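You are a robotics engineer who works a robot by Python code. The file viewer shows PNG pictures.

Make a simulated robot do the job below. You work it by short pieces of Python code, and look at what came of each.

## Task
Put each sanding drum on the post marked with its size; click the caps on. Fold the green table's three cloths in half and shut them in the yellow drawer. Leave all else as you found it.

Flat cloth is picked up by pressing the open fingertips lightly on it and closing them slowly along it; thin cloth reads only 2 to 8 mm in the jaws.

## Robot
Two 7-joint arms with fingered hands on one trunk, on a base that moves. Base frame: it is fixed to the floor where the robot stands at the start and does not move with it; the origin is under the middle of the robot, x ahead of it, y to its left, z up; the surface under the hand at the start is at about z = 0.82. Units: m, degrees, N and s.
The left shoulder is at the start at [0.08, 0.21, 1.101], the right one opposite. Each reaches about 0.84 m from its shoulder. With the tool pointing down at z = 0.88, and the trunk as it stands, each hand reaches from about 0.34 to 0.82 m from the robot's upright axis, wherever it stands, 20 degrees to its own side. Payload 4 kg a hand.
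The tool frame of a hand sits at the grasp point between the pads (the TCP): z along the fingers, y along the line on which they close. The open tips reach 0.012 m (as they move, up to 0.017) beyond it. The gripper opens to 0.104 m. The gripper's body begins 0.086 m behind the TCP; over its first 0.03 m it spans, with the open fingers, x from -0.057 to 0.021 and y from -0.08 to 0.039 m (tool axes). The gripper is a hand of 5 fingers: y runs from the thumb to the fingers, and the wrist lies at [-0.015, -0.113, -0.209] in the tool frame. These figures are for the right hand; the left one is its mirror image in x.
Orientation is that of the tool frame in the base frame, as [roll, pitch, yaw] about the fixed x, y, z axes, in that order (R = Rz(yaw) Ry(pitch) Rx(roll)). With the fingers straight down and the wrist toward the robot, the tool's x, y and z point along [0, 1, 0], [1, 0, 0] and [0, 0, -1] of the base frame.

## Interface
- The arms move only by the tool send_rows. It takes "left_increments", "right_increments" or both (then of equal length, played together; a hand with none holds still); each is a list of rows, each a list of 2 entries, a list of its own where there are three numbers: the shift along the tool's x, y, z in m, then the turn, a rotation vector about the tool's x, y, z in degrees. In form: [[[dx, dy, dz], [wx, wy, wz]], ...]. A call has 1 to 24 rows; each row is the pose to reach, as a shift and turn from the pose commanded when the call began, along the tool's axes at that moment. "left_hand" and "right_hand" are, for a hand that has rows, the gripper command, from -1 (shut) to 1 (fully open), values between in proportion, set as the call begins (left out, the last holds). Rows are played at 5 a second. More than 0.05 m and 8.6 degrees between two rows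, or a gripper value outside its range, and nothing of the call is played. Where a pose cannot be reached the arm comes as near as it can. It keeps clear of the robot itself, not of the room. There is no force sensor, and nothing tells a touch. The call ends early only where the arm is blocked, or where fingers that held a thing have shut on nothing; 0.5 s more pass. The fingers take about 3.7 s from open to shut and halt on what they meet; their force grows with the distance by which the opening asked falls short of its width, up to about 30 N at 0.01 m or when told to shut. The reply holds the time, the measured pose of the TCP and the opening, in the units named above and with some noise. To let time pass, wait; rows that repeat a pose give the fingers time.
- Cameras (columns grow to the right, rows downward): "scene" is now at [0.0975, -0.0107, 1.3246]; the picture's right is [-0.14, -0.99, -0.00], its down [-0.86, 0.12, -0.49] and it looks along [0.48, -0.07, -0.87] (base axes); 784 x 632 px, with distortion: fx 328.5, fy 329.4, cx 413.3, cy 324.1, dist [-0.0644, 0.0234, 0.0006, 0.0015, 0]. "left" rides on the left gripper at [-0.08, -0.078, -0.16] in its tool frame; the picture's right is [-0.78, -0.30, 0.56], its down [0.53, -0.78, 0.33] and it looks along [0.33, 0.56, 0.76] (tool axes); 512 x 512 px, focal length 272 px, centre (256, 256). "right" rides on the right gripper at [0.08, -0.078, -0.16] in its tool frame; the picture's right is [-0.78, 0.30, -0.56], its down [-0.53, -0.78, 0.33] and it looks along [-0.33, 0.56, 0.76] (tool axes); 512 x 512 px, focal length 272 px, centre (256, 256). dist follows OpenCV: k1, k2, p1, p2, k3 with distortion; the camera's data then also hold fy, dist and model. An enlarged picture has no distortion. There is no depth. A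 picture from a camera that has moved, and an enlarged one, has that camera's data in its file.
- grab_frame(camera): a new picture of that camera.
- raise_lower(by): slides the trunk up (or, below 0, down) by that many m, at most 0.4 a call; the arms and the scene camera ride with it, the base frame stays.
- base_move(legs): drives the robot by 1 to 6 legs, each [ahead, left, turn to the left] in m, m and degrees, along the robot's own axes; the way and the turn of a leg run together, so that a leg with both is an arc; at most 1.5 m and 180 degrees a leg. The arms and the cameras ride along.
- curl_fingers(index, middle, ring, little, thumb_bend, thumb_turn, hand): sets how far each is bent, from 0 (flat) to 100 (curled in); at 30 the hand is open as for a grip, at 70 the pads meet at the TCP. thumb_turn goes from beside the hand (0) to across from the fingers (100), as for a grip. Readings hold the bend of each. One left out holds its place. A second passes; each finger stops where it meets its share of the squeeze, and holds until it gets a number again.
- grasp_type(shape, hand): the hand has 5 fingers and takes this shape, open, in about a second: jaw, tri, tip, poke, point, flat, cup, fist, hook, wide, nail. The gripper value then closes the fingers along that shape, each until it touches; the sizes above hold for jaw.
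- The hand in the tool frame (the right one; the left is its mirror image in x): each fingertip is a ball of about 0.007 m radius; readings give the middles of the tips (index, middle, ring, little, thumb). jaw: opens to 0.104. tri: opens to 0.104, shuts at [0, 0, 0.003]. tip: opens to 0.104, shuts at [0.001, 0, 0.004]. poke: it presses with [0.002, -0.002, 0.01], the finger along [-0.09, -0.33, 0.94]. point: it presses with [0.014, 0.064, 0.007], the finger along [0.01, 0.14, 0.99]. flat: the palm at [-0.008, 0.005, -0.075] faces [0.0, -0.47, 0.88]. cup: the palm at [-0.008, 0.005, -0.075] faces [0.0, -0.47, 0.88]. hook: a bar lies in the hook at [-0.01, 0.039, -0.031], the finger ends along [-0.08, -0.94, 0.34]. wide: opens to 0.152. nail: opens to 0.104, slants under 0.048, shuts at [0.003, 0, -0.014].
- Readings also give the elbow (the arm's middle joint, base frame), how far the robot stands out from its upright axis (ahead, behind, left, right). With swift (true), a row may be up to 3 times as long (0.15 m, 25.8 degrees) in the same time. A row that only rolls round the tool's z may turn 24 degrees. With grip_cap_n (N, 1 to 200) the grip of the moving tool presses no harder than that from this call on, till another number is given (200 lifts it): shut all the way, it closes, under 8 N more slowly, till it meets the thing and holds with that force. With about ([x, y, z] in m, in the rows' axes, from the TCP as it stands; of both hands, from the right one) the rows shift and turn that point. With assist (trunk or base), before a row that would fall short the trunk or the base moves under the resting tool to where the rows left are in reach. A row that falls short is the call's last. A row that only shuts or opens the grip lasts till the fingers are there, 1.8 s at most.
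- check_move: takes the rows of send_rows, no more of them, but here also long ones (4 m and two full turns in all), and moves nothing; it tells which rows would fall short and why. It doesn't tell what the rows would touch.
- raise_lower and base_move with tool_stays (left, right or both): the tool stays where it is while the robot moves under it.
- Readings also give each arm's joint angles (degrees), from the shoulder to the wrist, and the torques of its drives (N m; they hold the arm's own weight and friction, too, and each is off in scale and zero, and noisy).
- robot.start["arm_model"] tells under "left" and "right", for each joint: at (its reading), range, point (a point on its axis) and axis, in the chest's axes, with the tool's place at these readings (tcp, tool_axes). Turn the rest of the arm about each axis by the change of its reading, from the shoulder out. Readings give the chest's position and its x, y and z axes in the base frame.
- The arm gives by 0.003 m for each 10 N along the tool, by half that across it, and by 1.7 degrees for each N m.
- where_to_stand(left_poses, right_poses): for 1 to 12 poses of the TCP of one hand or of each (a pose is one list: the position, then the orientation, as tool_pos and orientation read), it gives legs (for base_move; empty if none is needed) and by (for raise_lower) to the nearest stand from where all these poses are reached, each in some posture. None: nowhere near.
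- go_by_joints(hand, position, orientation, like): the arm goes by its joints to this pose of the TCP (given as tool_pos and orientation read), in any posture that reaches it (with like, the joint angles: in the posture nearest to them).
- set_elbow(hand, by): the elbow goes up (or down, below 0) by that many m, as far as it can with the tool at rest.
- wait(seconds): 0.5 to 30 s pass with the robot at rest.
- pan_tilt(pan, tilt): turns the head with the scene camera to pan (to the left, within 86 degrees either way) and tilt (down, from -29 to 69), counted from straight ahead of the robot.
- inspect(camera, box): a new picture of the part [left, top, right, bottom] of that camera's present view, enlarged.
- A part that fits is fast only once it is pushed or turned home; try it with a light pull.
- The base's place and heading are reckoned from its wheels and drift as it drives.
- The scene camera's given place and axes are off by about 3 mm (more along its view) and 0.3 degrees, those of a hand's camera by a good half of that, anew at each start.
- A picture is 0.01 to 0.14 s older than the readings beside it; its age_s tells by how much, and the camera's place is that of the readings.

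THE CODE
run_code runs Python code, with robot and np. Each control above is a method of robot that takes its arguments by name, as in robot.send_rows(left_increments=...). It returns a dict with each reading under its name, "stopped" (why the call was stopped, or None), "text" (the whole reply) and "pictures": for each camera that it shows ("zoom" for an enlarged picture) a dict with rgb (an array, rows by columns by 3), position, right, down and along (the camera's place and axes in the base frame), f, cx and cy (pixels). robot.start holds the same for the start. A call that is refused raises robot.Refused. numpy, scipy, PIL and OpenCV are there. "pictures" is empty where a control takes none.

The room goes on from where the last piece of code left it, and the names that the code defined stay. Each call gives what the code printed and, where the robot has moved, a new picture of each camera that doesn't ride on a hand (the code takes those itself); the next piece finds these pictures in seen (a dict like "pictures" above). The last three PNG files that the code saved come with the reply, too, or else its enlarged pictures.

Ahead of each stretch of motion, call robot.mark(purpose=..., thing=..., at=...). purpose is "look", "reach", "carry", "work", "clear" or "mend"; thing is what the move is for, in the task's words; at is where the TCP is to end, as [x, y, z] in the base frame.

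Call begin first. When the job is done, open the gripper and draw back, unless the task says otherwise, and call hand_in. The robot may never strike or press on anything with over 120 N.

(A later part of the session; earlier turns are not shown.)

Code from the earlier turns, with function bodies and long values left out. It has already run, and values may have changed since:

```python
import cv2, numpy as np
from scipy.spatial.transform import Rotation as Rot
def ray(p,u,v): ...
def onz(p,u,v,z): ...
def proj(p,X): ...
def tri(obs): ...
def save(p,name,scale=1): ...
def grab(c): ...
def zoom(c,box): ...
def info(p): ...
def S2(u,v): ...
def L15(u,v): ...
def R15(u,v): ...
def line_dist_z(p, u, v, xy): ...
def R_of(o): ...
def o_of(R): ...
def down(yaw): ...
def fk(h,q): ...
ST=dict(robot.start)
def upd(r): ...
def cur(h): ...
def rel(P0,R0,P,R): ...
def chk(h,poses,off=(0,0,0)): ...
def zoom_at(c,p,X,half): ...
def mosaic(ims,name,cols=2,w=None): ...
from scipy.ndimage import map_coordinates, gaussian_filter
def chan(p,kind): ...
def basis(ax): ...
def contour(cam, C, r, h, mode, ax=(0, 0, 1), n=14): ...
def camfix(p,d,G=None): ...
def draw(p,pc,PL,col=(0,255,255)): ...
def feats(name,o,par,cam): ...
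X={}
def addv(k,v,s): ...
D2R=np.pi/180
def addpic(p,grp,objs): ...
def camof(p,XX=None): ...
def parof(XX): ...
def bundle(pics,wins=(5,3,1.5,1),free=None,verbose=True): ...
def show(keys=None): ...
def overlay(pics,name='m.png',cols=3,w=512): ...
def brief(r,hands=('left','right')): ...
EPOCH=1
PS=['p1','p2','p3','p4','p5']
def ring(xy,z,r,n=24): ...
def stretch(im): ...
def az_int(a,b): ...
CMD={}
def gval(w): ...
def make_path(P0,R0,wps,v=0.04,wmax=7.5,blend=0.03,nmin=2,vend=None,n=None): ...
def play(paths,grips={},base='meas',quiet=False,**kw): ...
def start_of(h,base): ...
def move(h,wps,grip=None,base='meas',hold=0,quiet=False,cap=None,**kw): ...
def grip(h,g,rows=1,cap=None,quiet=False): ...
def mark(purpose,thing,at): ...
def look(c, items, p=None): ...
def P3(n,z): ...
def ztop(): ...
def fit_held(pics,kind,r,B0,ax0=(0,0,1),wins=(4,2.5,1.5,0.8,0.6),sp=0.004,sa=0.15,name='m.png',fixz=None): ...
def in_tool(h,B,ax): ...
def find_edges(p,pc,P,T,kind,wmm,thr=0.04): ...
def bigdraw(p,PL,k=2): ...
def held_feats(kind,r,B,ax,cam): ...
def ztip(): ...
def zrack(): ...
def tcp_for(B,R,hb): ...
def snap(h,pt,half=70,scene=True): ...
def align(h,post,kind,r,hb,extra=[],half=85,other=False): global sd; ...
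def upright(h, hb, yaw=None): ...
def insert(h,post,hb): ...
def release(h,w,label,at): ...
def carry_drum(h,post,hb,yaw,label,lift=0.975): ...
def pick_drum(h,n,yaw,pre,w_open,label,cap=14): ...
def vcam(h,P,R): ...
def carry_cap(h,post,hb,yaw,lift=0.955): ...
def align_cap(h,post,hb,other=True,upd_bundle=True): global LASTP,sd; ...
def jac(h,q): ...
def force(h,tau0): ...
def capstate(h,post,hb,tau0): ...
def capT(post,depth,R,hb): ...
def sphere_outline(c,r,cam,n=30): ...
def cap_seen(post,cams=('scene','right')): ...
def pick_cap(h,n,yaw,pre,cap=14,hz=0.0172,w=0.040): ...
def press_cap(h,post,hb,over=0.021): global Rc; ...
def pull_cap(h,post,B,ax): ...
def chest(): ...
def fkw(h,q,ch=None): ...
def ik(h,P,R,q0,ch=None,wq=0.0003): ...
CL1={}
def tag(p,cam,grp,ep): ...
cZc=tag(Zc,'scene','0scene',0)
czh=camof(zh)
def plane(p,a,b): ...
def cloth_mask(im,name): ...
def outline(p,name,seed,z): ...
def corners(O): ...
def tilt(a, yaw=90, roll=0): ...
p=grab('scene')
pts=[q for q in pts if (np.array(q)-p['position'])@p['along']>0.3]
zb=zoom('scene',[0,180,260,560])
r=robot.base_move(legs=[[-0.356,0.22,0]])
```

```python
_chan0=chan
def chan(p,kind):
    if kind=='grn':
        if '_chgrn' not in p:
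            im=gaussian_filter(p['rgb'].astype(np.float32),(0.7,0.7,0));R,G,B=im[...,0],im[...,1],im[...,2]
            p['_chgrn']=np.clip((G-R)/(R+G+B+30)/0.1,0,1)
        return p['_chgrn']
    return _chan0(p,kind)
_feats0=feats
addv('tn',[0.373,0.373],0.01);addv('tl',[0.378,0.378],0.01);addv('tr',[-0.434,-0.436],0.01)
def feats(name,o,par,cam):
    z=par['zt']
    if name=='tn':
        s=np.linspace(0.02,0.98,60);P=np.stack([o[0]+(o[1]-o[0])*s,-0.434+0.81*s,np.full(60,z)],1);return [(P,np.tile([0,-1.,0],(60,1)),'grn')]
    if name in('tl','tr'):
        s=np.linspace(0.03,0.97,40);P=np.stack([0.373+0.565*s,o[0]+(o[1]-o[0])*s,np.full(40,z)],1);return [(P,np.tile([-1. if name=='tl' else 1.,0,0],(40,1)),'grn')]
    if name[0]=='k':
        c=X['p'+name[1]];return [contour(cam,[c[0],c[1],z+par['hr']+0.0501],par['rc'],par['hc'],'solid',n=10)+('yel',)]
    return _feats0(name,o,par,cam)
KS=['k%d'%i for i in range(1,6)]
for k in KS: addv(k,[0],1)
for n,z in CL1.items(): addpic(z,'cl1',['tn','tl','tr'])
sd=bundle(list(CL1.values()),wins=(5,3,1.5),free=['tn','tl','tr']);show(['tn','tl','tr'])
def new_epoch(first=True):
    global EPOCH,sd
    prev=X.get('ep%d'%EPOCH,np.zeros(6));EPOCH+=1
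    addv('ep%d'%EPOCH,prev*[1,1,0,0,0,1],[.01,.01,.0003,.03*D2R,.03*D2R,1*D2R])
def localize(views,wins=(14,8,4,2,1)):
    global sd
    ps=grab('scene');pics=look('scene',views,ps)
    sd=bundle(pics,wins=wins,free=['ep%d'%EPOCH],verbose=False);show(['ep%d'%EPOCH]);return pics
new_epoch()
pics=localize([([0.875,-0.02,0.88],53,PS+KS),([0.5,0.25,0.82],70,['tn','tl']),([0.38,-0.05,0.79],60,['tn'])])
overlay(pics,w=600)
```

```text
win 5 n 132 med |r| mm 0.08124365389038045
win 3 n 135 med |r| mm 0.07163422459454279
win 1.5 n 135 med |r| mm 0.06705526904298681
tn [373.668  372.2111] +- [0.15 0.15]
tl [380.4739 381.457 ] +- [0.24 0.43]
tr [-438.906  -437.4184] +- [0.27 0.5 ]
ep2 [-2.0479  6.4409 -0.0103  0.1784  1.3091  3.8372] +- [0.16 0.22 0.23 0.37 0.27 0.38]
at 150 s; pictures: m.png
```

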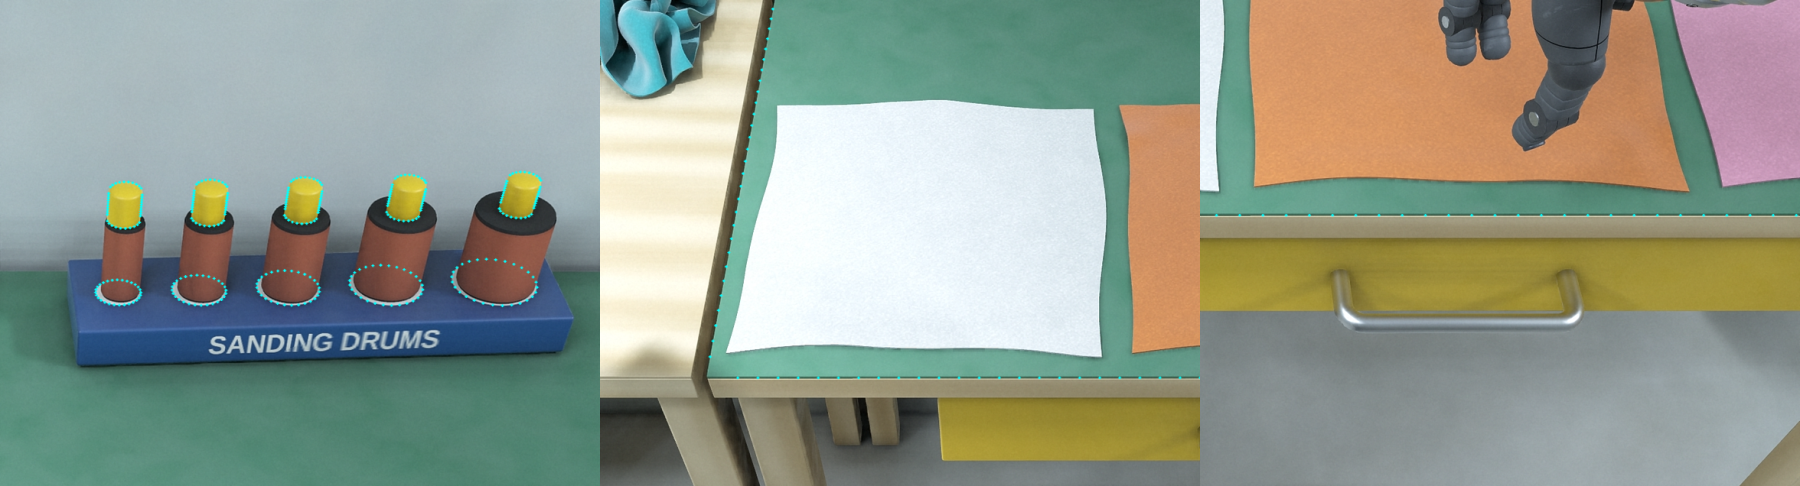

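```python
def epRT():
    e=X['ep%d'%EPOCH];return Rot.from_rotvec([0,0,e[5]]).as_matrix(),np.array([e[0],e[1],0]),np.array([0.2,0,0.82])
def M2T(P,R=None):
    Rg,t,c=epRT();Q=Rg.T@(np.array(P,float)-c-t)+c
    return Q if R is None else (Q,Rg.T@R)
def T2M(P):
    Rg,t,c=epRT();return Rg@(np.array(P,float)-c)+c+t
k=784/600;c3=camof(pics[2]);c2=camof(pics[1])
pl=[plane(czh,(250,371),(550,327)),plane(cZc,(280,353),(410,336)),plane(c3,(180*k,323*k),(350*k,322.5*k))]
for y in (0.02,-0.03,-0.08):
    A=np.array([[n[0],n[2]] for n,c in pl]);b=np.array([c-n[1]*y for n,c in pl]);s=np.linalg.lstsq(A,b,rcond=None);print('bar',y,s[0],A@s[0]-b)
pl=[plane(czh,(10,307),(770,196)),plane(cZc,(100,354),(670,280)),plane(c3,(20*k,311.5*k),(580*k,310.5*k))]
A=np.array([[n[0],n[2]] for n,c in pl]);b=np.array([c-n[1]*0 for n,c in pl]);print('front bottom',np.linalg.lstsq(A,b,rcond=None)[0])
def onx(p,u,v,x):
    o,d=ray(p,u,v);return o+d*(x-o[0])/d[0]
print('table underside',onx(c3,300*k,238*k,0.373),'front left',onx(c2,342*k,460*k,0.381),onx(c2,338*k,399*k,0.381))
```

```text
bar 0.02 [0.3451 0.7508] [ 0.0002 -0.0006  0.0004]
bar -0.03 [0.3449 0.7515] [ 0.0002 -0.0006  0.0004]
bar -0.08 [0.3446 0.7523] [ 0.0002 -0.0006  0.0004]
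front bottom [0.3809 0.7102]
table underside [ 0.373  -0.0439  0.7991] front left [0.381  0.2305 0.7118] [0.381  0.2303 0.7866]
at 150 s; pictures: none, as the robot has not moved
```

```python
def W(P,R): return M2T(P,R)
BAR=np.array([0.345,-0.029,0.7515]);Rh=tilt(65);G=BAR+Rh[:,2]*0.004
mark('reach','yellow drawer',M2T(G))
r=move('right',[W([0.285,-0.029,0.86],tilt(36,96)),W(G-Rh[:,2]*0.05,Rh)],blend=0.05)
def snapc(c,pt,half):
    p=grab(c);p['cam']=c;p['grp']='x';p['ep']=EPOCH
    if half is None: return p
    z=zoom_at(c,p,M2T(pt),half);z['grp']='x';z['ep']=EPOCH;return z
zz=[snapc('right',BAR,130),snapc('scene',BAR,60)]
line=np.array([BAR+[0,y,0] for y in np.linspace(-0.055,0.055,12)])
mosaic([draw(z,camof(z),[line],(255,0,0)) for z in zz],'m.png',2,700)
```

```text
t 152.9 stopped None
  right [0.3055, -0.0354, 0.7713] [114.9, 0.0, 90.1] w 0.0393 elb [-0.108, -0.215, 0.938] q [87.7, 36.4, -142.6, 76.2, -106.7, -64.9, 146.7]
at 153 s; pictures: scene, m.png
```

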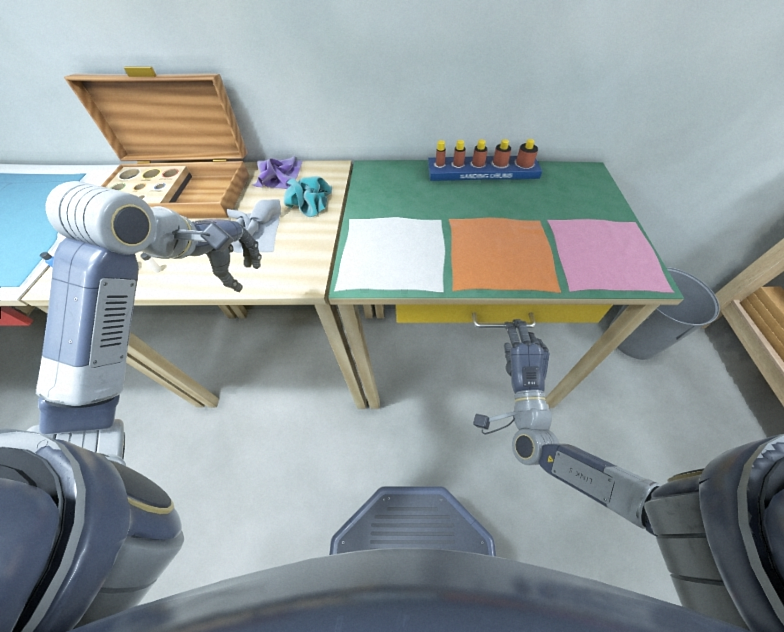

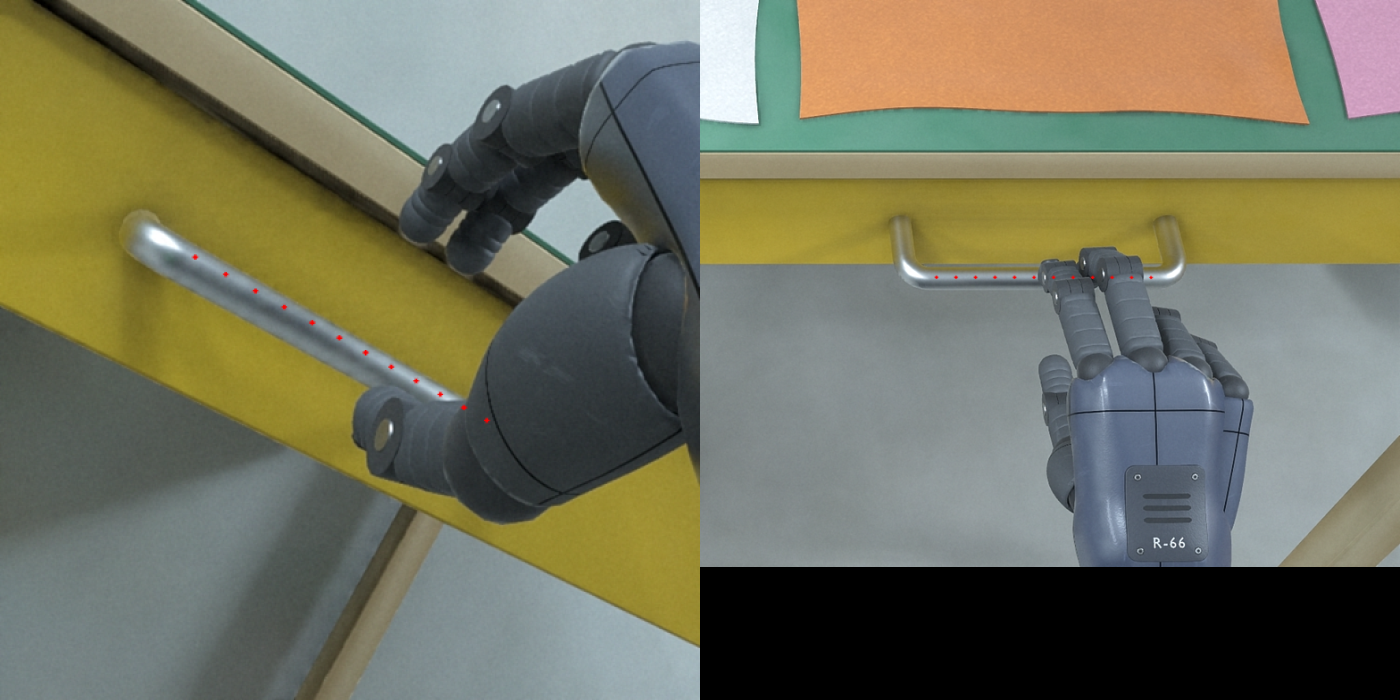

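```python
print(chk('right',[W(G,Rh)]+[W(G-[d,0,0],Rh) for d in (0.05,0.1,0.15,0.2,0.25,0.3)])['text'])
r=move('right',[W(G,Rh)],v=0.02)
r=grip('right',-1,cap=30);tauD=np.array(ST['right_joint torques'])
zz=[snapc('right',BAR,90),snapc('scene',BAR,53)];mosaic(zz,'m.png',2,700)
```

```text
right hand would fall short: row 3, 4, 5, 6, 7 (row 3: joint 3 at its end (1 is at the shoulder); short by 0.033 m and 0.0 degrees; another posture of the arm reaches the last pose; with assist the robot looks for a place from which the rows are in reach)
right fingertips at the last pose, as now bent (base frame): [[0.066, -0.025, 0.772], [0.066, -0.043, 0.772], [-0.002, -0.058, 0.766], [-0.009, -0.069, 0.767], [0.042, -0.034, 0.723]]
t 154.1 stopped None
  right [0.3502, -0.0372, 0.7488] [115.1, 0.0, 89.6] w 0.0393 elb [-0.077, -0.193, 0.923] q [75.7, 32.0, -129.5, 64.8, -107.7, -62.7, 151.3]
t 156.2 stopped None
  right [0.3516, -0.0379, 0.7436] [115.5, 0.1, 89.6] w 0.0021 elb [-0.075, -0.191, 0.922] q [75.3, 31.8, -129.2, 64.0, -107.7, -62.7, 151.6]
  tips [[0.0106, 0.0012, 0.0011], [-0.0104, -0.0022, -0.0002], [-0.0246, -0.007, -0.0612], [-0.0358, -0.007, -0.067], [0.001, -0.0053, 0.0009]] [72.0, 73.0, 99.0, 100.0, 68.0, 100.0]
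at 156 s; pictures: scene, m.png
```

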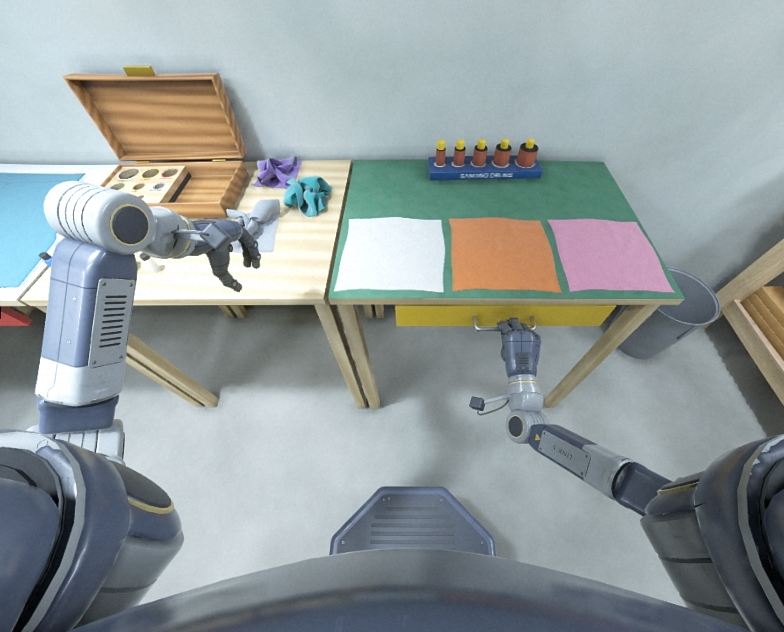

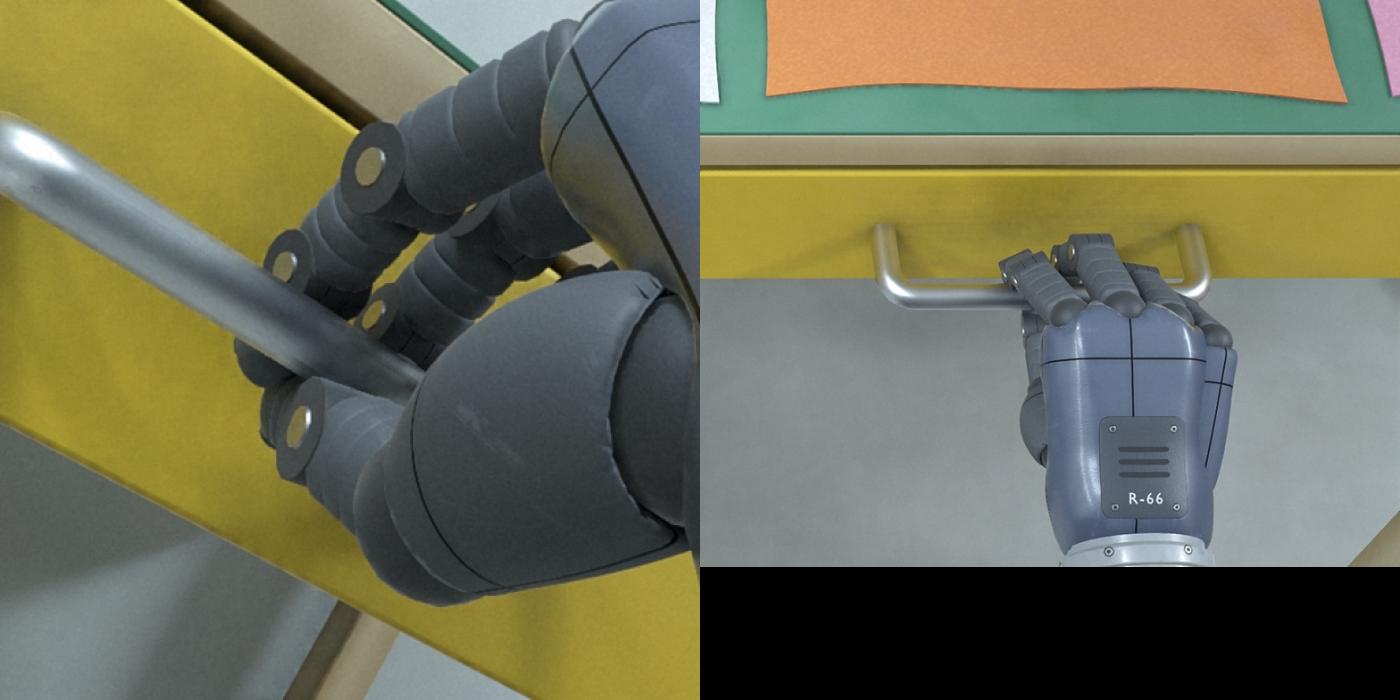

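```python
Pn,Rn=cur('right');print(T2M(Pn),CMD['right'][0])
def path_chk(a_end,dist,n=8):
    out=[]
    for t in np.linspace(0,1,n+1)[1:]:
        R=tilt(65+(a_end-65)*min(1,t*1.5));out.append(W(BAR+[-0.006-dist*t,0,-0.003]+R[:,2]*0.012,R))
    return out
for a_end in (50,40,30):
    print(a_end,chk('right',path_chk(a_end,0.25))['text'].split('\n')[0])
# null space at the present pose
q=np.array(ST['right_joint angles']);P,R,_=fkw('right',q)
for sgn in (1,-1):
    qq=q.copy()
    for i in range(14):
        J=np.array([np.r_[(fk('right',qq+np.eye(7)[j]*.01)[0]-fk('right',qq)[0]),Rot.from_matrix(fk('right',qq+np.eye(7)[j]*.01)[1]@fk('right',qq)[1].T).as_rotvec()] for j in range(7)]).T
        n=np.linalg.svd(J)[2][-1]
        n=n*np.sign(n[2])*sgn if i==0 else n*np.sign(n@n0);n0=n
        qq,e=ik('right',P,R,qq+n*15)
        if i%2: print(sgn,qq.round(),round(e,3),fkw('right',qq)[2][3])
```

```text
[ 0.3497 -0.0309  0.7436] [ 0.3505 -0.036   0.7498]
50 right hand would fall short: row 3, 4, 5, 6, 7, 8 (row 3: joint 3 at its end (1 is at the shoulder); short by 0.031 m and 3.0 degrees; another posture of the arm reaches the last pose; with assist the robot looks for a place from which the rows are in reach)
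40 right hand would fall short: row 3, 4, 5, 6, 7, 8 (row 3: joint 3 at its end (1 is at the shoulder); short by 0.032 m and 4.0 degrees; another posture of the arm reaches the last pose; with assist the robot looks for a place from which the rows are in reach)
30 right hand would fall short: row 3, 4, 5, 6, 7, 8 (row 3: joint 3 at its end (1 is at the shoulder); short by 0.031 m and 6.0 degrees; another posture of the arm reaches the last pose; with assist the robot looks for a place from which the rows are in reach)
1 [  90.   23. -124.   64. -129.  -53.  158.] 0.0 [-0.1171 -0.1505  0.8982]
1 [ 106.   15. -125.   64. -150.  -47.  167.] 0.0 [-0.1412 -0.1046  0.8837]
1 [ 106.   15. -125.   64. -150.  -47.  167.] 0.0 [-0.1418 -0.103   0.8833]
1 [ 106.   15. -125.   64. -150.  -47.  167.] 0.0 [-0.1418 -0.103   0.8833]
1 [ 106.   15. -125.   64. -150.  -47.  167.] 0.0 [-0.1418 -0.103   0.8833]
1 [ 106.   15. -125.   64. -150.  -47.  167.] 0.0 [-0.1418 -0.103   0.8833]
1 [ 106.   15. -125.   64. -150.  -47.  167.] 0.0 [-0.1418 -0.103   0.8833]
-1 [  61.   41. -137.   64.  -88.  -75.  150.] 0.0 [-0.0142 -0.2118  0.9521]
-1 [  48.   48. -146.   64.  -69.  -86.  152.] 0.0 [ 0.0453 -0.2061  0.9806]
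-1 [  48.   48. -146.   64.  -69.  -86.  152.] 0.0 [ 0.0453 -0.2061  0.9806]
-1 [  48.   48. -146.   64.  -69.  -86.  152.] 0.0 [ 0.0453 -0.2061  0.9806]
-1 [  48.   48. -146.   64.  -69.  -86.  152.] 0.0 [ 0.0453 -0.2061  0.9806]
-1 [  48.   48. -146.   64.  -69.  -86.  152.] 0.0 [ 0.0453 -0.2061  0.9806]
-1 [  48.   48. -146.   64.  -69.  -86.  152.] 0.0 [ 0.0453 -0.2061  0.9806]
at 156 s; pictures: scene
```

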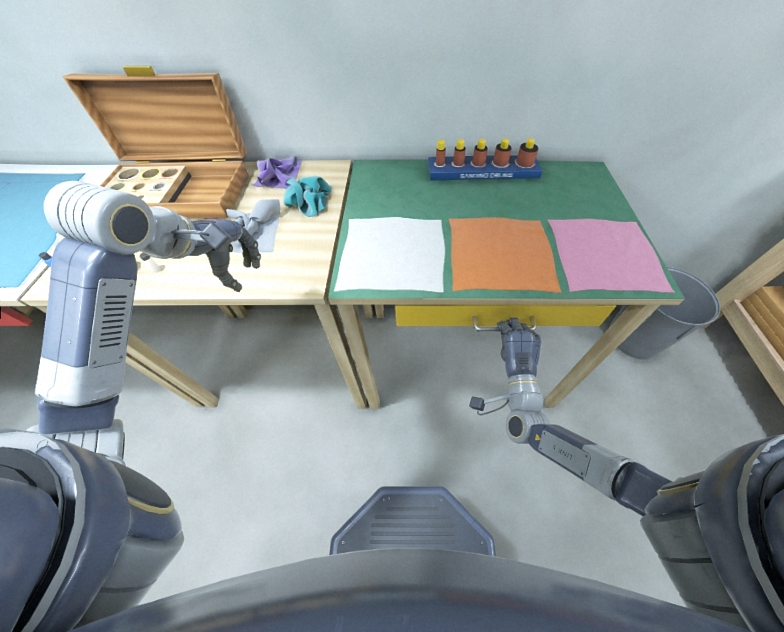

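```python
# distance of the cabinet from its handle (taken as 0.10-0.14 m long, upright)
o,d1=ray(zb,48,245);_,d2=ray(zb,93,282)
for Lh in (0.10,0.128,0.14):
    s=Lh/(d1[2]/np.hypot(*d1[:2])-d2[2]/np.hypot(*d2[:2]));print(Lh,o+d1*s/np.hypot(*d1[:2]))
tgt=W([0.2965,-0.030,0.7450],Rh)
print(chk('right',[tgt])['text'].split('\n')[0])
mark('work','yellow drawer',M2T([0.10,-0.03,0.745]))
r=move('right',[tgt],base='cmd',v=0.02)
print(CMD['right'][0]-cur('right')[0],ST['right_fingertips'],ST['right_joint torques'],tauD)
zz=[snapc('right',BAR-[0.05,0,0],120),snapc('scene',BAR,110)];mosaic(zz,'m.png',2,700)
```

```text
0.1 [-0.8883  0.7923  0.7509]
0.128 [-1.1968  0.9996  0.5651]
0.14 [-1.329   1.0884  0.4854]
every row is in reach
t 157.4 stopped None
  right [0.2992, -0.0373, 0.7428] [115.0, 0.0, 89.6] w 0.0 elb [-0.104, -0.204, 0.929] q [86.4, 33.6, -143.3, 69.4, -108.2, -68.4, 150.0]
[-0.0008  0.0005  0.0022] [[0.0083, 0.0022, 0.0029], [-0.0101, -0.0029, -0.0001], [-0.0249, -0.0039, -0.0661], [-0.0379, -0.0058, -0.0711], [0.001, -0.0053, 0.0009]] [0.47, 5.55, 4.06, 8.76, -1.25, -3.18, 0.08] [-0.94  6.51  5.01 10.58 -1.79 -4.26  0.18]
at 157 s; pictures: scene, m.png
```

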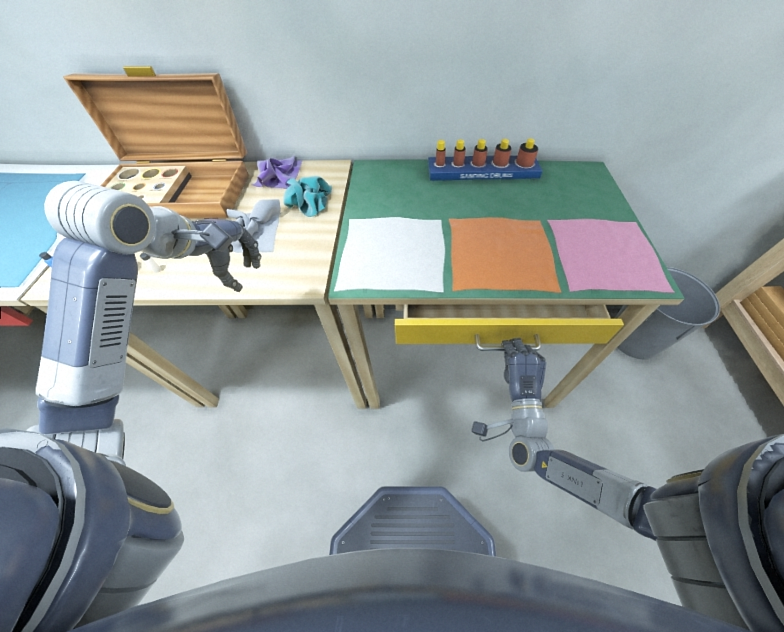

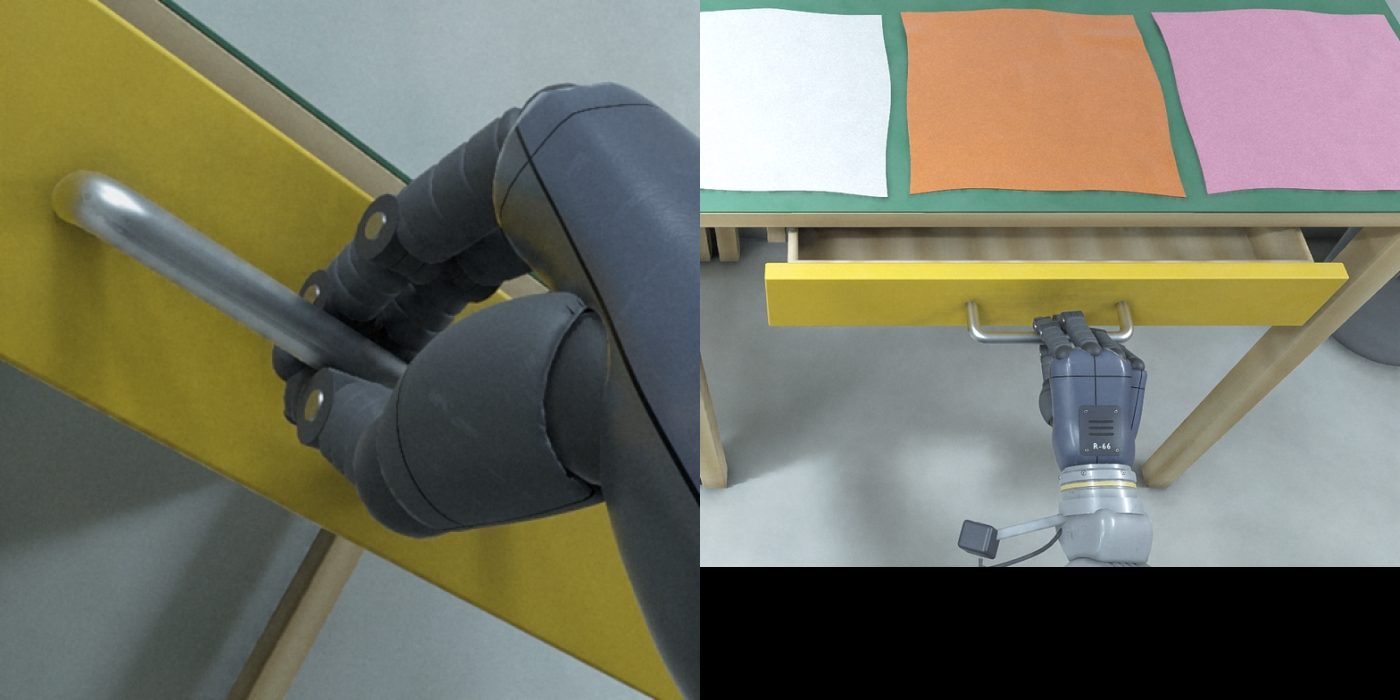

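```python
r=robot.base_move(legs=[[-0.19,0.0015,0]]);brief(r);print(r['chest position'],r['chest axes'],r['right_fingertips'],r['right_joint torques'])
zz=[snapc('scene',[0.25,-0.03,0.76],110)];save(zz[0],'s.png')
```

```text
t 163.1 stopped None
  left [0.1332, 0.4856, 0.9696] [179.8, -0.1, 79.8] w 0.04 elb [-0.1861, 0.61, 0.98] q [61.7, 53.1, -52.6, 106.4, 49.7, -92.5, 7.0]
  right [0.1153, -0.0349, 0.7431] [114.8, 0.0, 89.5] w 0.0 elb [-0.288, -0.201, 0.929] q [86.3, 33.6, -143.2, 69.3, -108.3, -68.5, 150.1]
[-0.3618, 0.1891, 1.17] [[1.0, -0.0066, -0.003], [0.0066, 1.0, 0.0002], [0.003, -0.0002, 1.0]] [[0.0064, 0.0003, 0.0017], [-0.0103, -0.006, -0.0008], [-0.0249, -0.0039, -0.0661], [-0.0379, -0.0058, -0.0711], [-0.0004, -0.0059, 0.002]] [0.27, 4.93, 3.52, 8.71, -1.27, -2.67, 0.02]
at 163 s; pictures: scene, s.png
```

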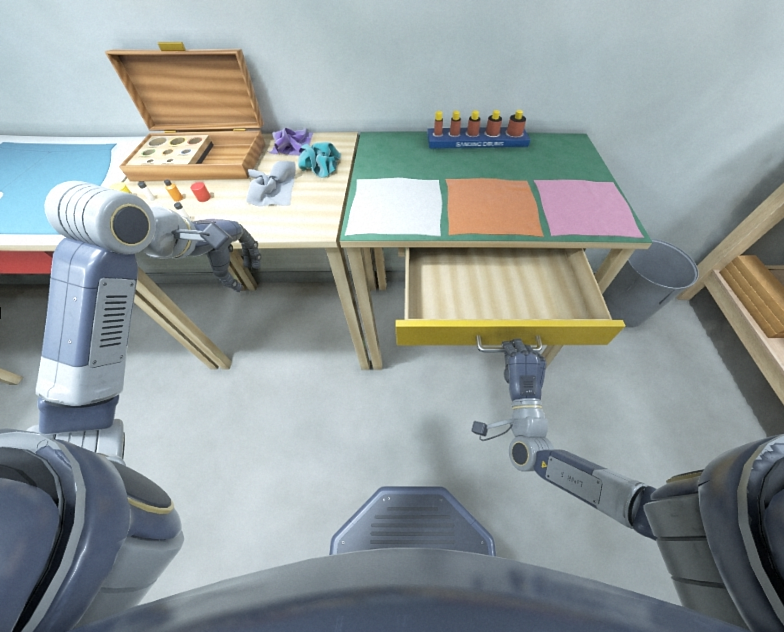

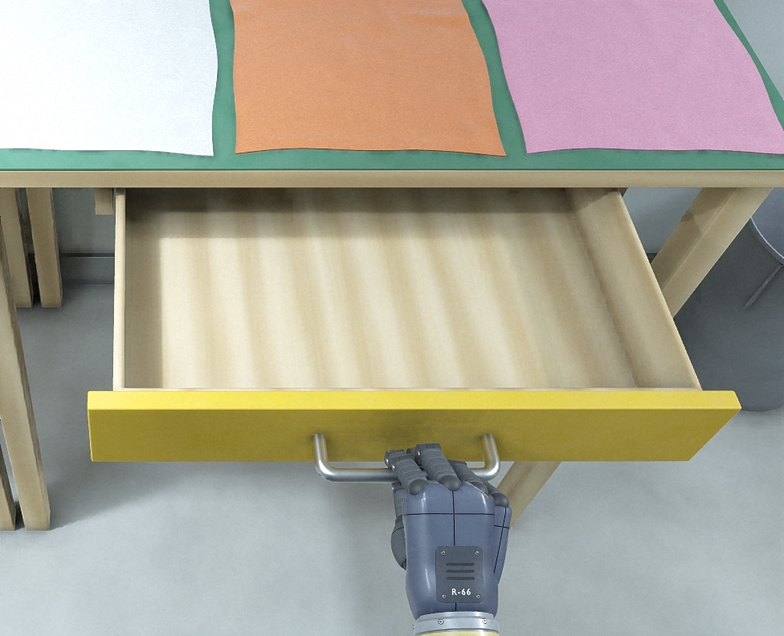

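```python
new_epoch()
pics=localize([([0.875,-0.02,0.88],53,PS+KS),([0.5,0.25,0.82],60,['tn','tl']),([0.45,-0.3,0.82],60,['tn','tr'])])
zd=snapc('scene',[0.28,-0.03,0.76],100);za=snapc('scene',[0.33,-0.22,0.76],53);zb2=snapc('scene',[0.3,0.17,0.76],53)
mosaic([np.clip(za['rgb']*1.3,0,255).astype(np.uint8),zb2],'m.png',2);save(zd,'s.png',1.5)
```

```text
ep3 [-4.3013  6.827   0.3049 -0.2897  1.9491  3.6899] +- [0.21 0.22 0.15 0.31 0.23 0.38]
at 163 s; pictures: m.png, s.png
```

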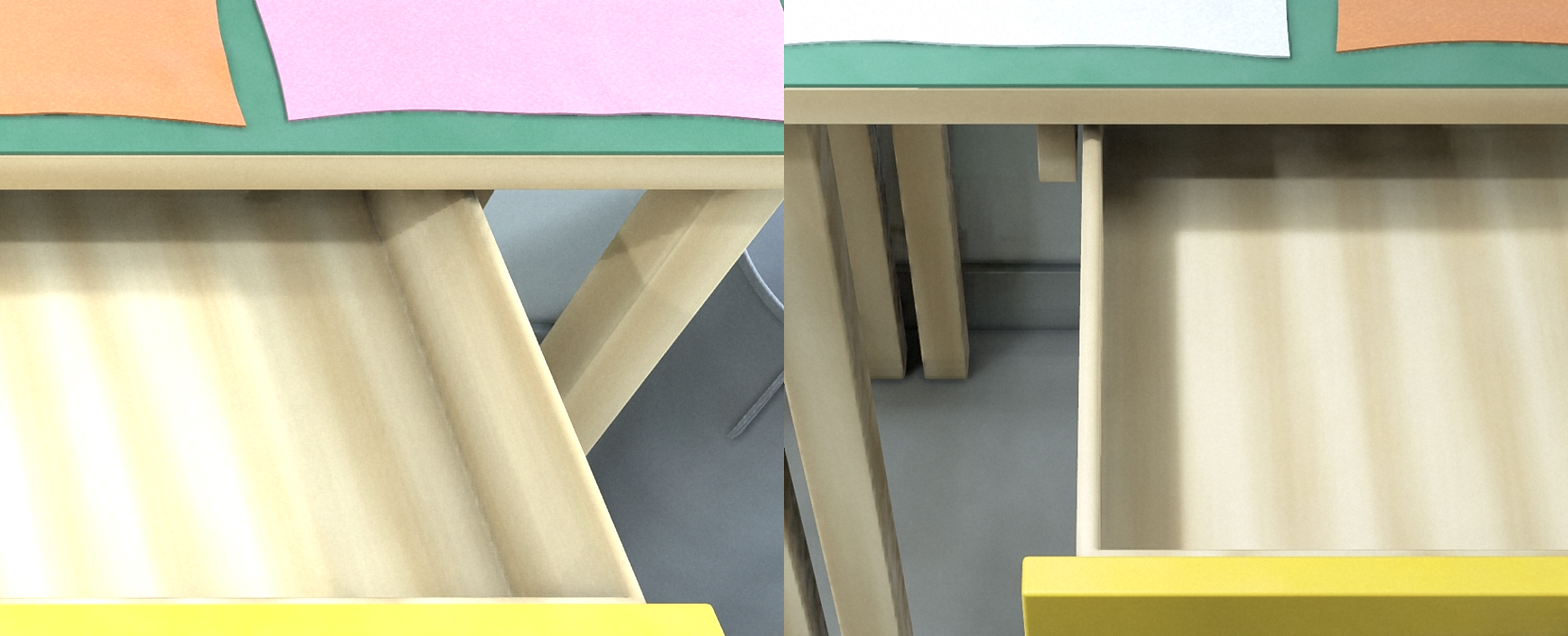

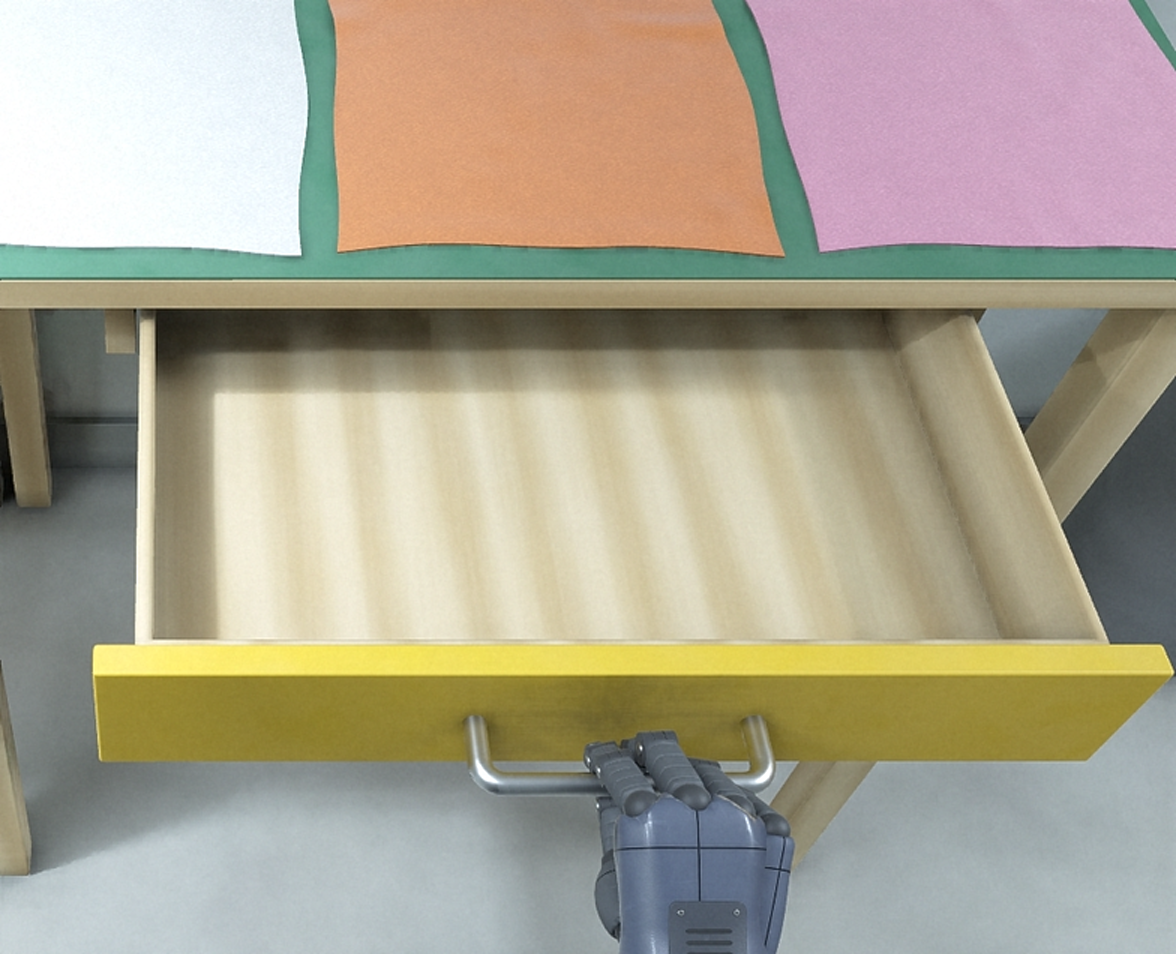

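```python
cd=camof(zd);ca=camof(za);s=1/1.5
def ony(p,u,v,y):
    o,d=ray(p,u,v);return o+d*(y-o[1])/d[1]
b=onz(cd,100*s,761*s,0.7105);print('front bottom L',b,'R',onz(cd,1088*s,759*s,0.7105))
t=onx(cd,93*s,674*s,b[0]);print('front top L',t,'R',onx(cd,1174*s,674*s,b[0]),'back of front',onz(cd,600*s,645*s,t[2]),'inner',onz(cd,600*s,639*s,t[2]-0.008))
for zr_ in (0.778,0.783,0.788):
    L=onz(cd,154*s,500*s,zr_);Lo=onz(cd,137*s,500*s,zr_);Ro=onz(ca,585,460,zr_);print(zr_,'left inner',L,'left outer',Lo,'right outer',Ro,'centre',(Lo[1]+Ro[1])/2)
    yi=Ro[1]+(Lo[1]-L[1]);print('   floor',ony(ca,400,280,yi),ony(ca,505,580,yi))
print('floor seen to',onz(cd,600*s,312*s,0.725))
```

```text
front bottom L [0.1294 0.2303 0.7105] R [ 0.131  -0.2884  0.7105]
front top L [0.1294 0.2304 0.7938] R [ 0.1294 -0.2867  0.7944] back of front [ 0.1464 -0.0147  0.7938] inner [ 0.1554 -0.018   0.7858]
0.778 left inner [0.2501 0.2022 0.778 ] left outer [0.25   0.2112 0.778 ] right outer [ 0.232  -0.2733  0.778 ] centre -0.031057575496902384
   floor [ 0.3973 -0.2643  0.7156] [ 0.2158 -0.2643  0.7121]
0.783 left inner [0.2459 0.2021 0.783 ] left outer [0.2459 0.2111 0.783 ] right outer [ 0.228  -0.2696  0.783 ] centre -0.029259238028720325
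   floor [ 0.392  -0.2606  0.7211] [ 0.212  -0.2606  0.7176]
0.788 left inner [0.2418 0.202  0.788 ] left outer [0.2417 0.2109 0.788 ] right outer [ 0.224  -0.2658  0.788 ] centre -0.027460900560538334
   floor [ 0.3866 -0.257   0.7266] [ 0.2081 -0.257   0.7231]
floor seen to [ 0.4481 -0.0779  0.725 ]
at 163 s; pictures: none, as the robot has not moved
```

```python
Pn,Rn=cur('right');Pm=T2M(Pn);print(Pm)
def dense(h,wps,**kw): return make_path(*cur(h),wps,**kw)
opts={
 'a':[W(Pm-Rh[:,2]*0.04,Rh),W([0.06,-0.03,0.86],tilt(36,96)),W([0.13,-0.0,0.96],down(100))],
 'b':[W(Pm+[-0.035,0,0.014],tilt(55)),W([0.075,-0.03,0.85],tilt(25,96)),W([0.15,0.0,0.96],down(100))],
 'c':[W(Pm+[-0.035,0,0.012],Rh),W([0.075,-0.03,0.85],tilt(55,96)),W([0.17,0.0,0.93],tilt(25,100)),W([0.2,0.02,0.96],down(100))]}
for k,w in opts.items():
    p=dense('right',w);print(k,len(p),chk('right',p)['text'].split('\n')[0])
```

```text
[ 0.1111 -0.0284  0.7431]
a 12 right hand would fall short: row 2, 3, 4, 5, 6, 7, 11 (row 2: joint 3 at its end (1 is at the shoulder); short by 0.023 m and 1.0 degrees; another posture of the arm reaches the last pose; with assist the robot looks for a place from which the rows are in reach)
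b 11 right hand would fall short: row 2, 3, 4, 5, 10 (row 2: joint 3 at its end (1 is at the shoulder); short by 0.016 m and 5.0 degrees; another posture of the arm reaches the last pose; with assist the robot looks for a place from which the rows are in reach)
c 13 right hand would fall short: row 2, 3, 4, 5, 11 (row 2: joint 3 at its end (1 is at the shoulder); short by 0.023 m and 1.0 degrees; another posture of the arm reaches the last pose; with assist the robot looks for a place from which the rows are in reach)
at 163 s; pictures: scene
```

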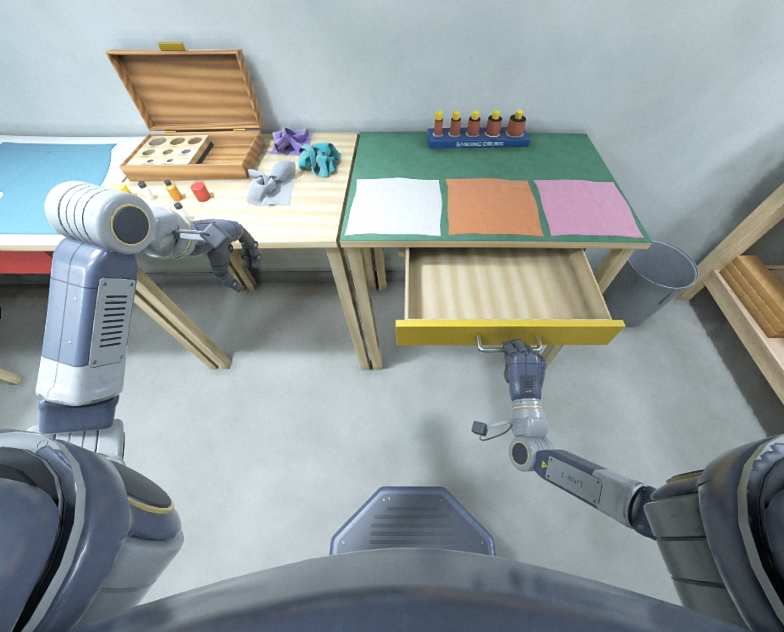

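```python
for a1,yw,dy in ((65,105,-0.005),(55,105,-0.005),(50,110,-0.01),(45,100,0),(55,115,-0.01)):
    w=[W(Pm+[-0.038,dy,0.016],tilt(a1,yw)),W([0.078,-0.04,0.85],tilt(20,108)),W([0.15,-0.02,0.95],down(104))]
    p=dense('right',w);print(a1,yw,dy,len(p),chk('right',p)['text'].split('\n')[0][:150])
```

```text
65 105 -0.005 13 right hand would fall short: row 10 (row 10: the arm would meet the robot's body; short by 0.009 m and 2.0 degrees; another posture of the arm reaches
55 105 -0.005 13 right hand would fall short: row 10 (row 10: the arm would meet the robot's body; short by 0.022 m and 4.0 degrees; another posture of the arm reaches
50 110 -0.01 13 right hand would fall short: row 10 (row 10: the arm would meet the robot's body; short by 0.019 m and 3.0 degrees; another posture of the arm reaches
45 100 0 12 right hand would fall short: row 9 (row 9: the arm would meet the robot's body; short by 0.012 m and 2.0 degrees; another posture of the arm reaches t
55 115 -0.01 14 right hand would fall short: row 11 (row 11: the arm would meet the robot's body; short by 0.024 m and 4.0 degrees; another posture of the arm reaches
at 163 s; pictures: scene
```

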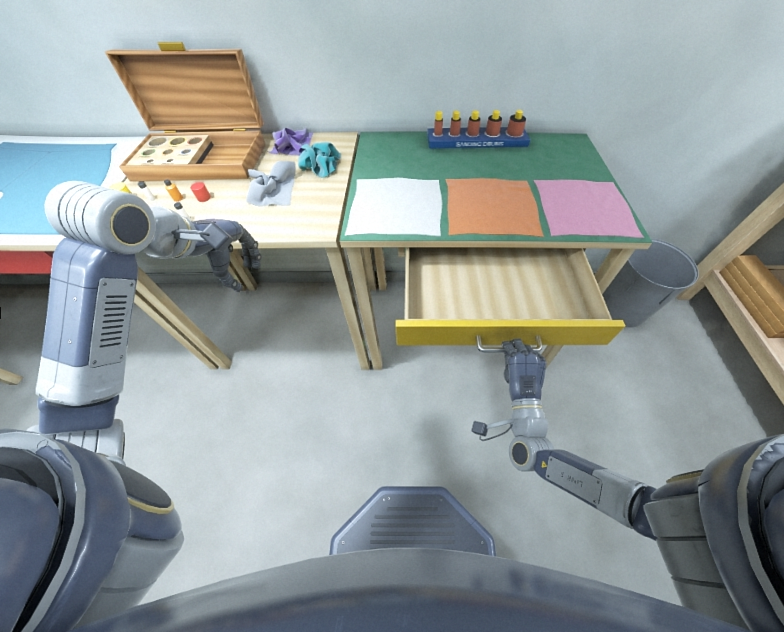

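```python
base0=[W(Pm+[-0.038,-0.005,0.016],tilt(62,104))]
opts=[[W([0.078,-0.035,0.85],tilt(35,106)),W([0.2,0.04,0.89],tilt(10,104)),W([0.30,0.125,0.90],down(103))],
      [W([0.078,-0.035,0.85],tilt(20,106)),W([0.30,0.125,0.90],down(103))],
      [W([0.078,-0.035,0.85],tilt(45,106)),W([0.30,0.125,0.90],down(103))],
      [W([0.078,-0.035,0.85],tilt(35,115)),W([0.2,0.04,0.89],tilt(10,115)),W([0.30,0.125,0.90],down(103))]]
for w in opts:
    p=dense('right',base0+w);print(len(p),chk('right',p)['text'].split('\n')[0][:170])
```

```text
15 every row is in reach
17 every row is in reach
13 every row is in reach
15 right hand would fall short: row 13, 14, 15 (row 13: joint 5, 7 at its end (1 is at the shoulder); short by 0.03 m and 4.0 degrees; another posture of the arm reaches the
at 163 s; pictures: scene
```

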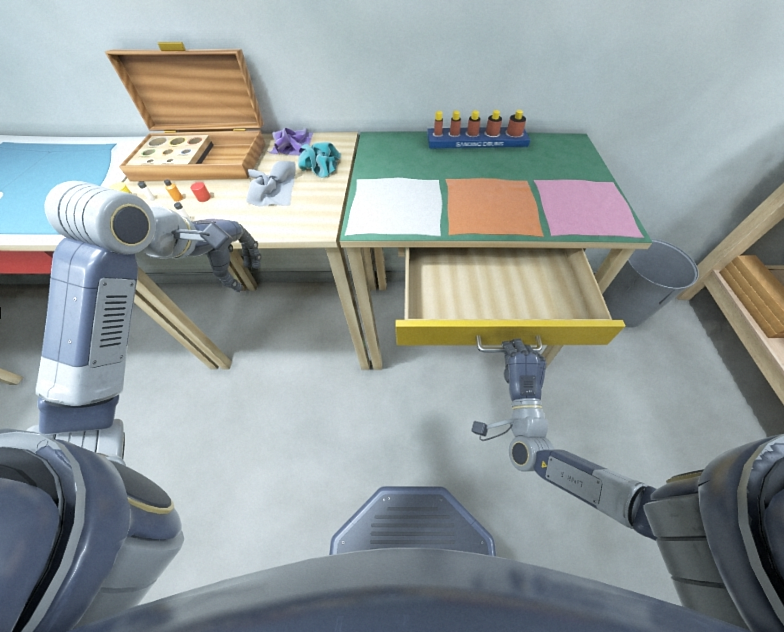

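```python
def simpath(h,path,q=None,ch=None,every=2):
    q=np.array(ST[h+'_joint angles']) if q is None else np.array(q,float)
    for i,(P,R) in enumerate(path):
        q,e=ik(h,P,R,q,ch)
        if i%every==every-1 or i==len(path)-1: print('  ',i,P.round(3),q.round(),round(e,3),'elb',fkw(h,q,ch)[2][3].round(3))
    return q
for w in opts[:3]:
    simpath('right',dense('right',base0+w),every=3);print()
```

```text
2 [ 0.08  -0.04   0.765] [ 101.   43. -146.   80. -129.  -54.  166.] 0.0 elb [-0.341 -0.231  0.964]
   5 [ 0.082 -0.041  0.835] [ 100.   61. -137.  111.  -79.  -22.  127.] 0.002 elb [-0.346 -0.284  1.04 ]
   8 [0.156 0.004 0.874] [  53.   97. -129.  111.   -4.  -35.  112.] 0.0 elb [-0.119 -0.266  1.218]
   11 [0.247 0.069 0.894] [  16.  116. -146.   85.   59.  -15.   92.] 0.001 elb [-0.035 -0.104  1.315]
   14 [0.305 0.118 0.9  ] [  11.  103. -130.   61.   97.  -32.   43.] 0.0 elb [-0.005 -0.092  1.252]

   2 [ 0.08  -0.04   0.762] [ 101.   43. -146.   79. -130.  -54.  167.] 0.0 elb [-0.341 -0.23   0.962]
   5 [ 0.08  -0.041  0.808] [ 106.   54. -138.  106.  -90.  -17.  131.] 0.002 elb [-0.371 -0.256  1.004]
   8 [ 0.093 -0.033  0.851] [  68.   92. -134.  118.  -19.  -33.  112.] 0.0 elb [-0.186 -0.303  1.197]
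   11 [0.183 0.03  0.873] [  36.  108. -134.  103.   19.  -28.  111.] 0.0 elb [-0.067 -0.199  1.274]
   14 [0.274 0.096 0.893] [  15.  109. -138.   74.   85.  -23.   61.] 0.001 elb [-0.019 -0.105  1.282]
   16 [0.305 0.118 0.9  ] [  11.  103. -130.   61.   97.  -32.   43.] 0.0 elb [-0.005 -0.093  1.251]

   2 [ 0.08  -0.04   0.772] [ 102.   45. -146.   82. -129.  -52.  166.] 0.0 elb [-0.344 -0.235  0.968]
   5 [ 0.113 -0.019  0.857] [  84.   68. -133.  112.  -57.  -32.  117.] 0.001 elb [-0.272 -0.303  1.069]
   8 [0.209 0.049 0.878] [  41.   96. -125.  101.   10.  -36.  106.] 0.0 elb [-0.071 -0.228  1.211]
   11 [0.294 0.11  0.898] [  16.  102. -125.   67.   83.  -33.   51.] 0.001 elb [-0.01  -0.119  1.241]
   12 [0.305 0.118 0.9  ] [  14.  100. -122.   61.   89.  -37.   43.] 0.0 elb [-0.004 -0.109  1.231]
at 163 s; pictures: none, as the robot has not moved
```

```python
def dual(wl,wr,base='meas',**kw):
    pl=make_path(*start_of('left',base),wl,**kw);pr=make_path(*start_of('right',base),wr,**kw);n=max(len(pl),len(pr))
    kw2=dict(kw);kw2['n']=n
    return {'left':make_path(*start_of('left',base),wl,**kw2),'right':make_path(*start_of('right',base),wr,**kw2)}
def chk2(paths):
    a={}
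    for h,p in paths.items():
        P0,R0=cur(h);a[h+'_increments']=[rel(P0,R0,P,R) for P,R in p]
    return [l for l in robot.check_move(**a)['text'].split('\n') if 'fingertips' not in l]
wr=base0+[W([0.078,-0.035,0.85],tilt(22,106)),W([0.30,0.128,0.90],down(98))]
wl=[W([0.30,0.350,0.90],down(82))]
pp=dual(wl,wr);res=chk2(pp);print(len(pp['left']),res)
if all('short' not in l for l in res):
    mark('clear','yellow drawer',M2T([0.30,0.128,0.90]))
    r=grip('right',gval(0.040),quiet=True);print(ST['right_grip_width'],ST['right_tool_pos'])
    pp=dual(wl,wr);r=play(pp)
```

```text
17 ['every row is in reach']
0.0387 [0.1135, -0.0348, 0.7431]
t 169.0 stopped None
  left [0.3056, 0.3427, 0.9003] [-179.9, -0.1, 82.0] w 0.04 elb [-0.054, 0.519, 1.019] q [24.3, 61.7, -55.4, 66.5, 36.2, -70.6, 20.1]
  right [0.3058, 0.1215, 0.9009] [-179.9, 0.0, 97.7] w 0.0382 elb [-0.004, -0.105, 1.229] q [12.8, 99.3, -120.5, 61.6, 83.2, -40.7, 52.2]
at 169 s; pictures: scene
```

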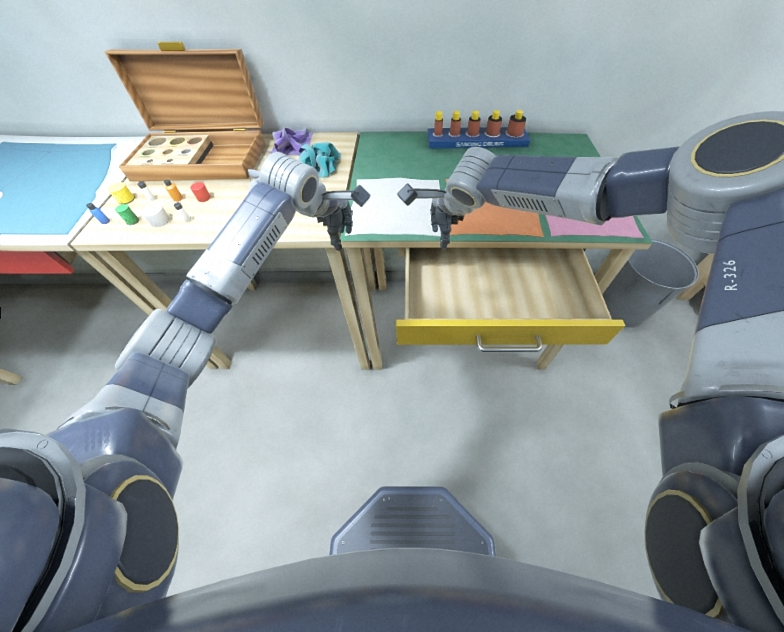

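```python
mark('reach','white cloth',M2T([0.517,0.135,0.835]))
r=robot.set_elbow(hand='right',by=-0.19);brief(r,['right'])
r=robot.base_move(legs=[[0.205,-0.002,0]]);brief(r);CMD.clear();print(r['chest position'],r['chest axes'])
```

```text
t 170.8 stopped None
  right [0.3058, 0.1212, 0.9006] [-180.0, -0.1, 97.7] w 0.0382 elb [-0.028, -0.103, 1.041] q [13.4, 66.4, -61.2, 61.7, 35.9, -69.3, 32.1]
t 173.3 stopped None
  left [0.5067, 0.3415, 0.9002] [180.0, -0.1, 82.0] w 0.04 elb [0.147, 0.519, 1.019] q [24.5, 62.0, -56.0, 66.5, 36.7, -70.4, 20.3]
  right [0.5069, 0.1199, 0.9012] [179.9, 0.0, 97.8] w 0.0382 elb [0.174, -0.105, 1.041] q [13.5, 66.5, -61.4, 61.8, 36.0, -69.3, 32.2]
[-0.1603, 0.1878, 1.1699] [[1.0, -0.0061, -0.0035], [0.0061, 1.0, -0.0002], [0.0035, 0.0002, 1.0]]
at 173 s; pictures: scene
```

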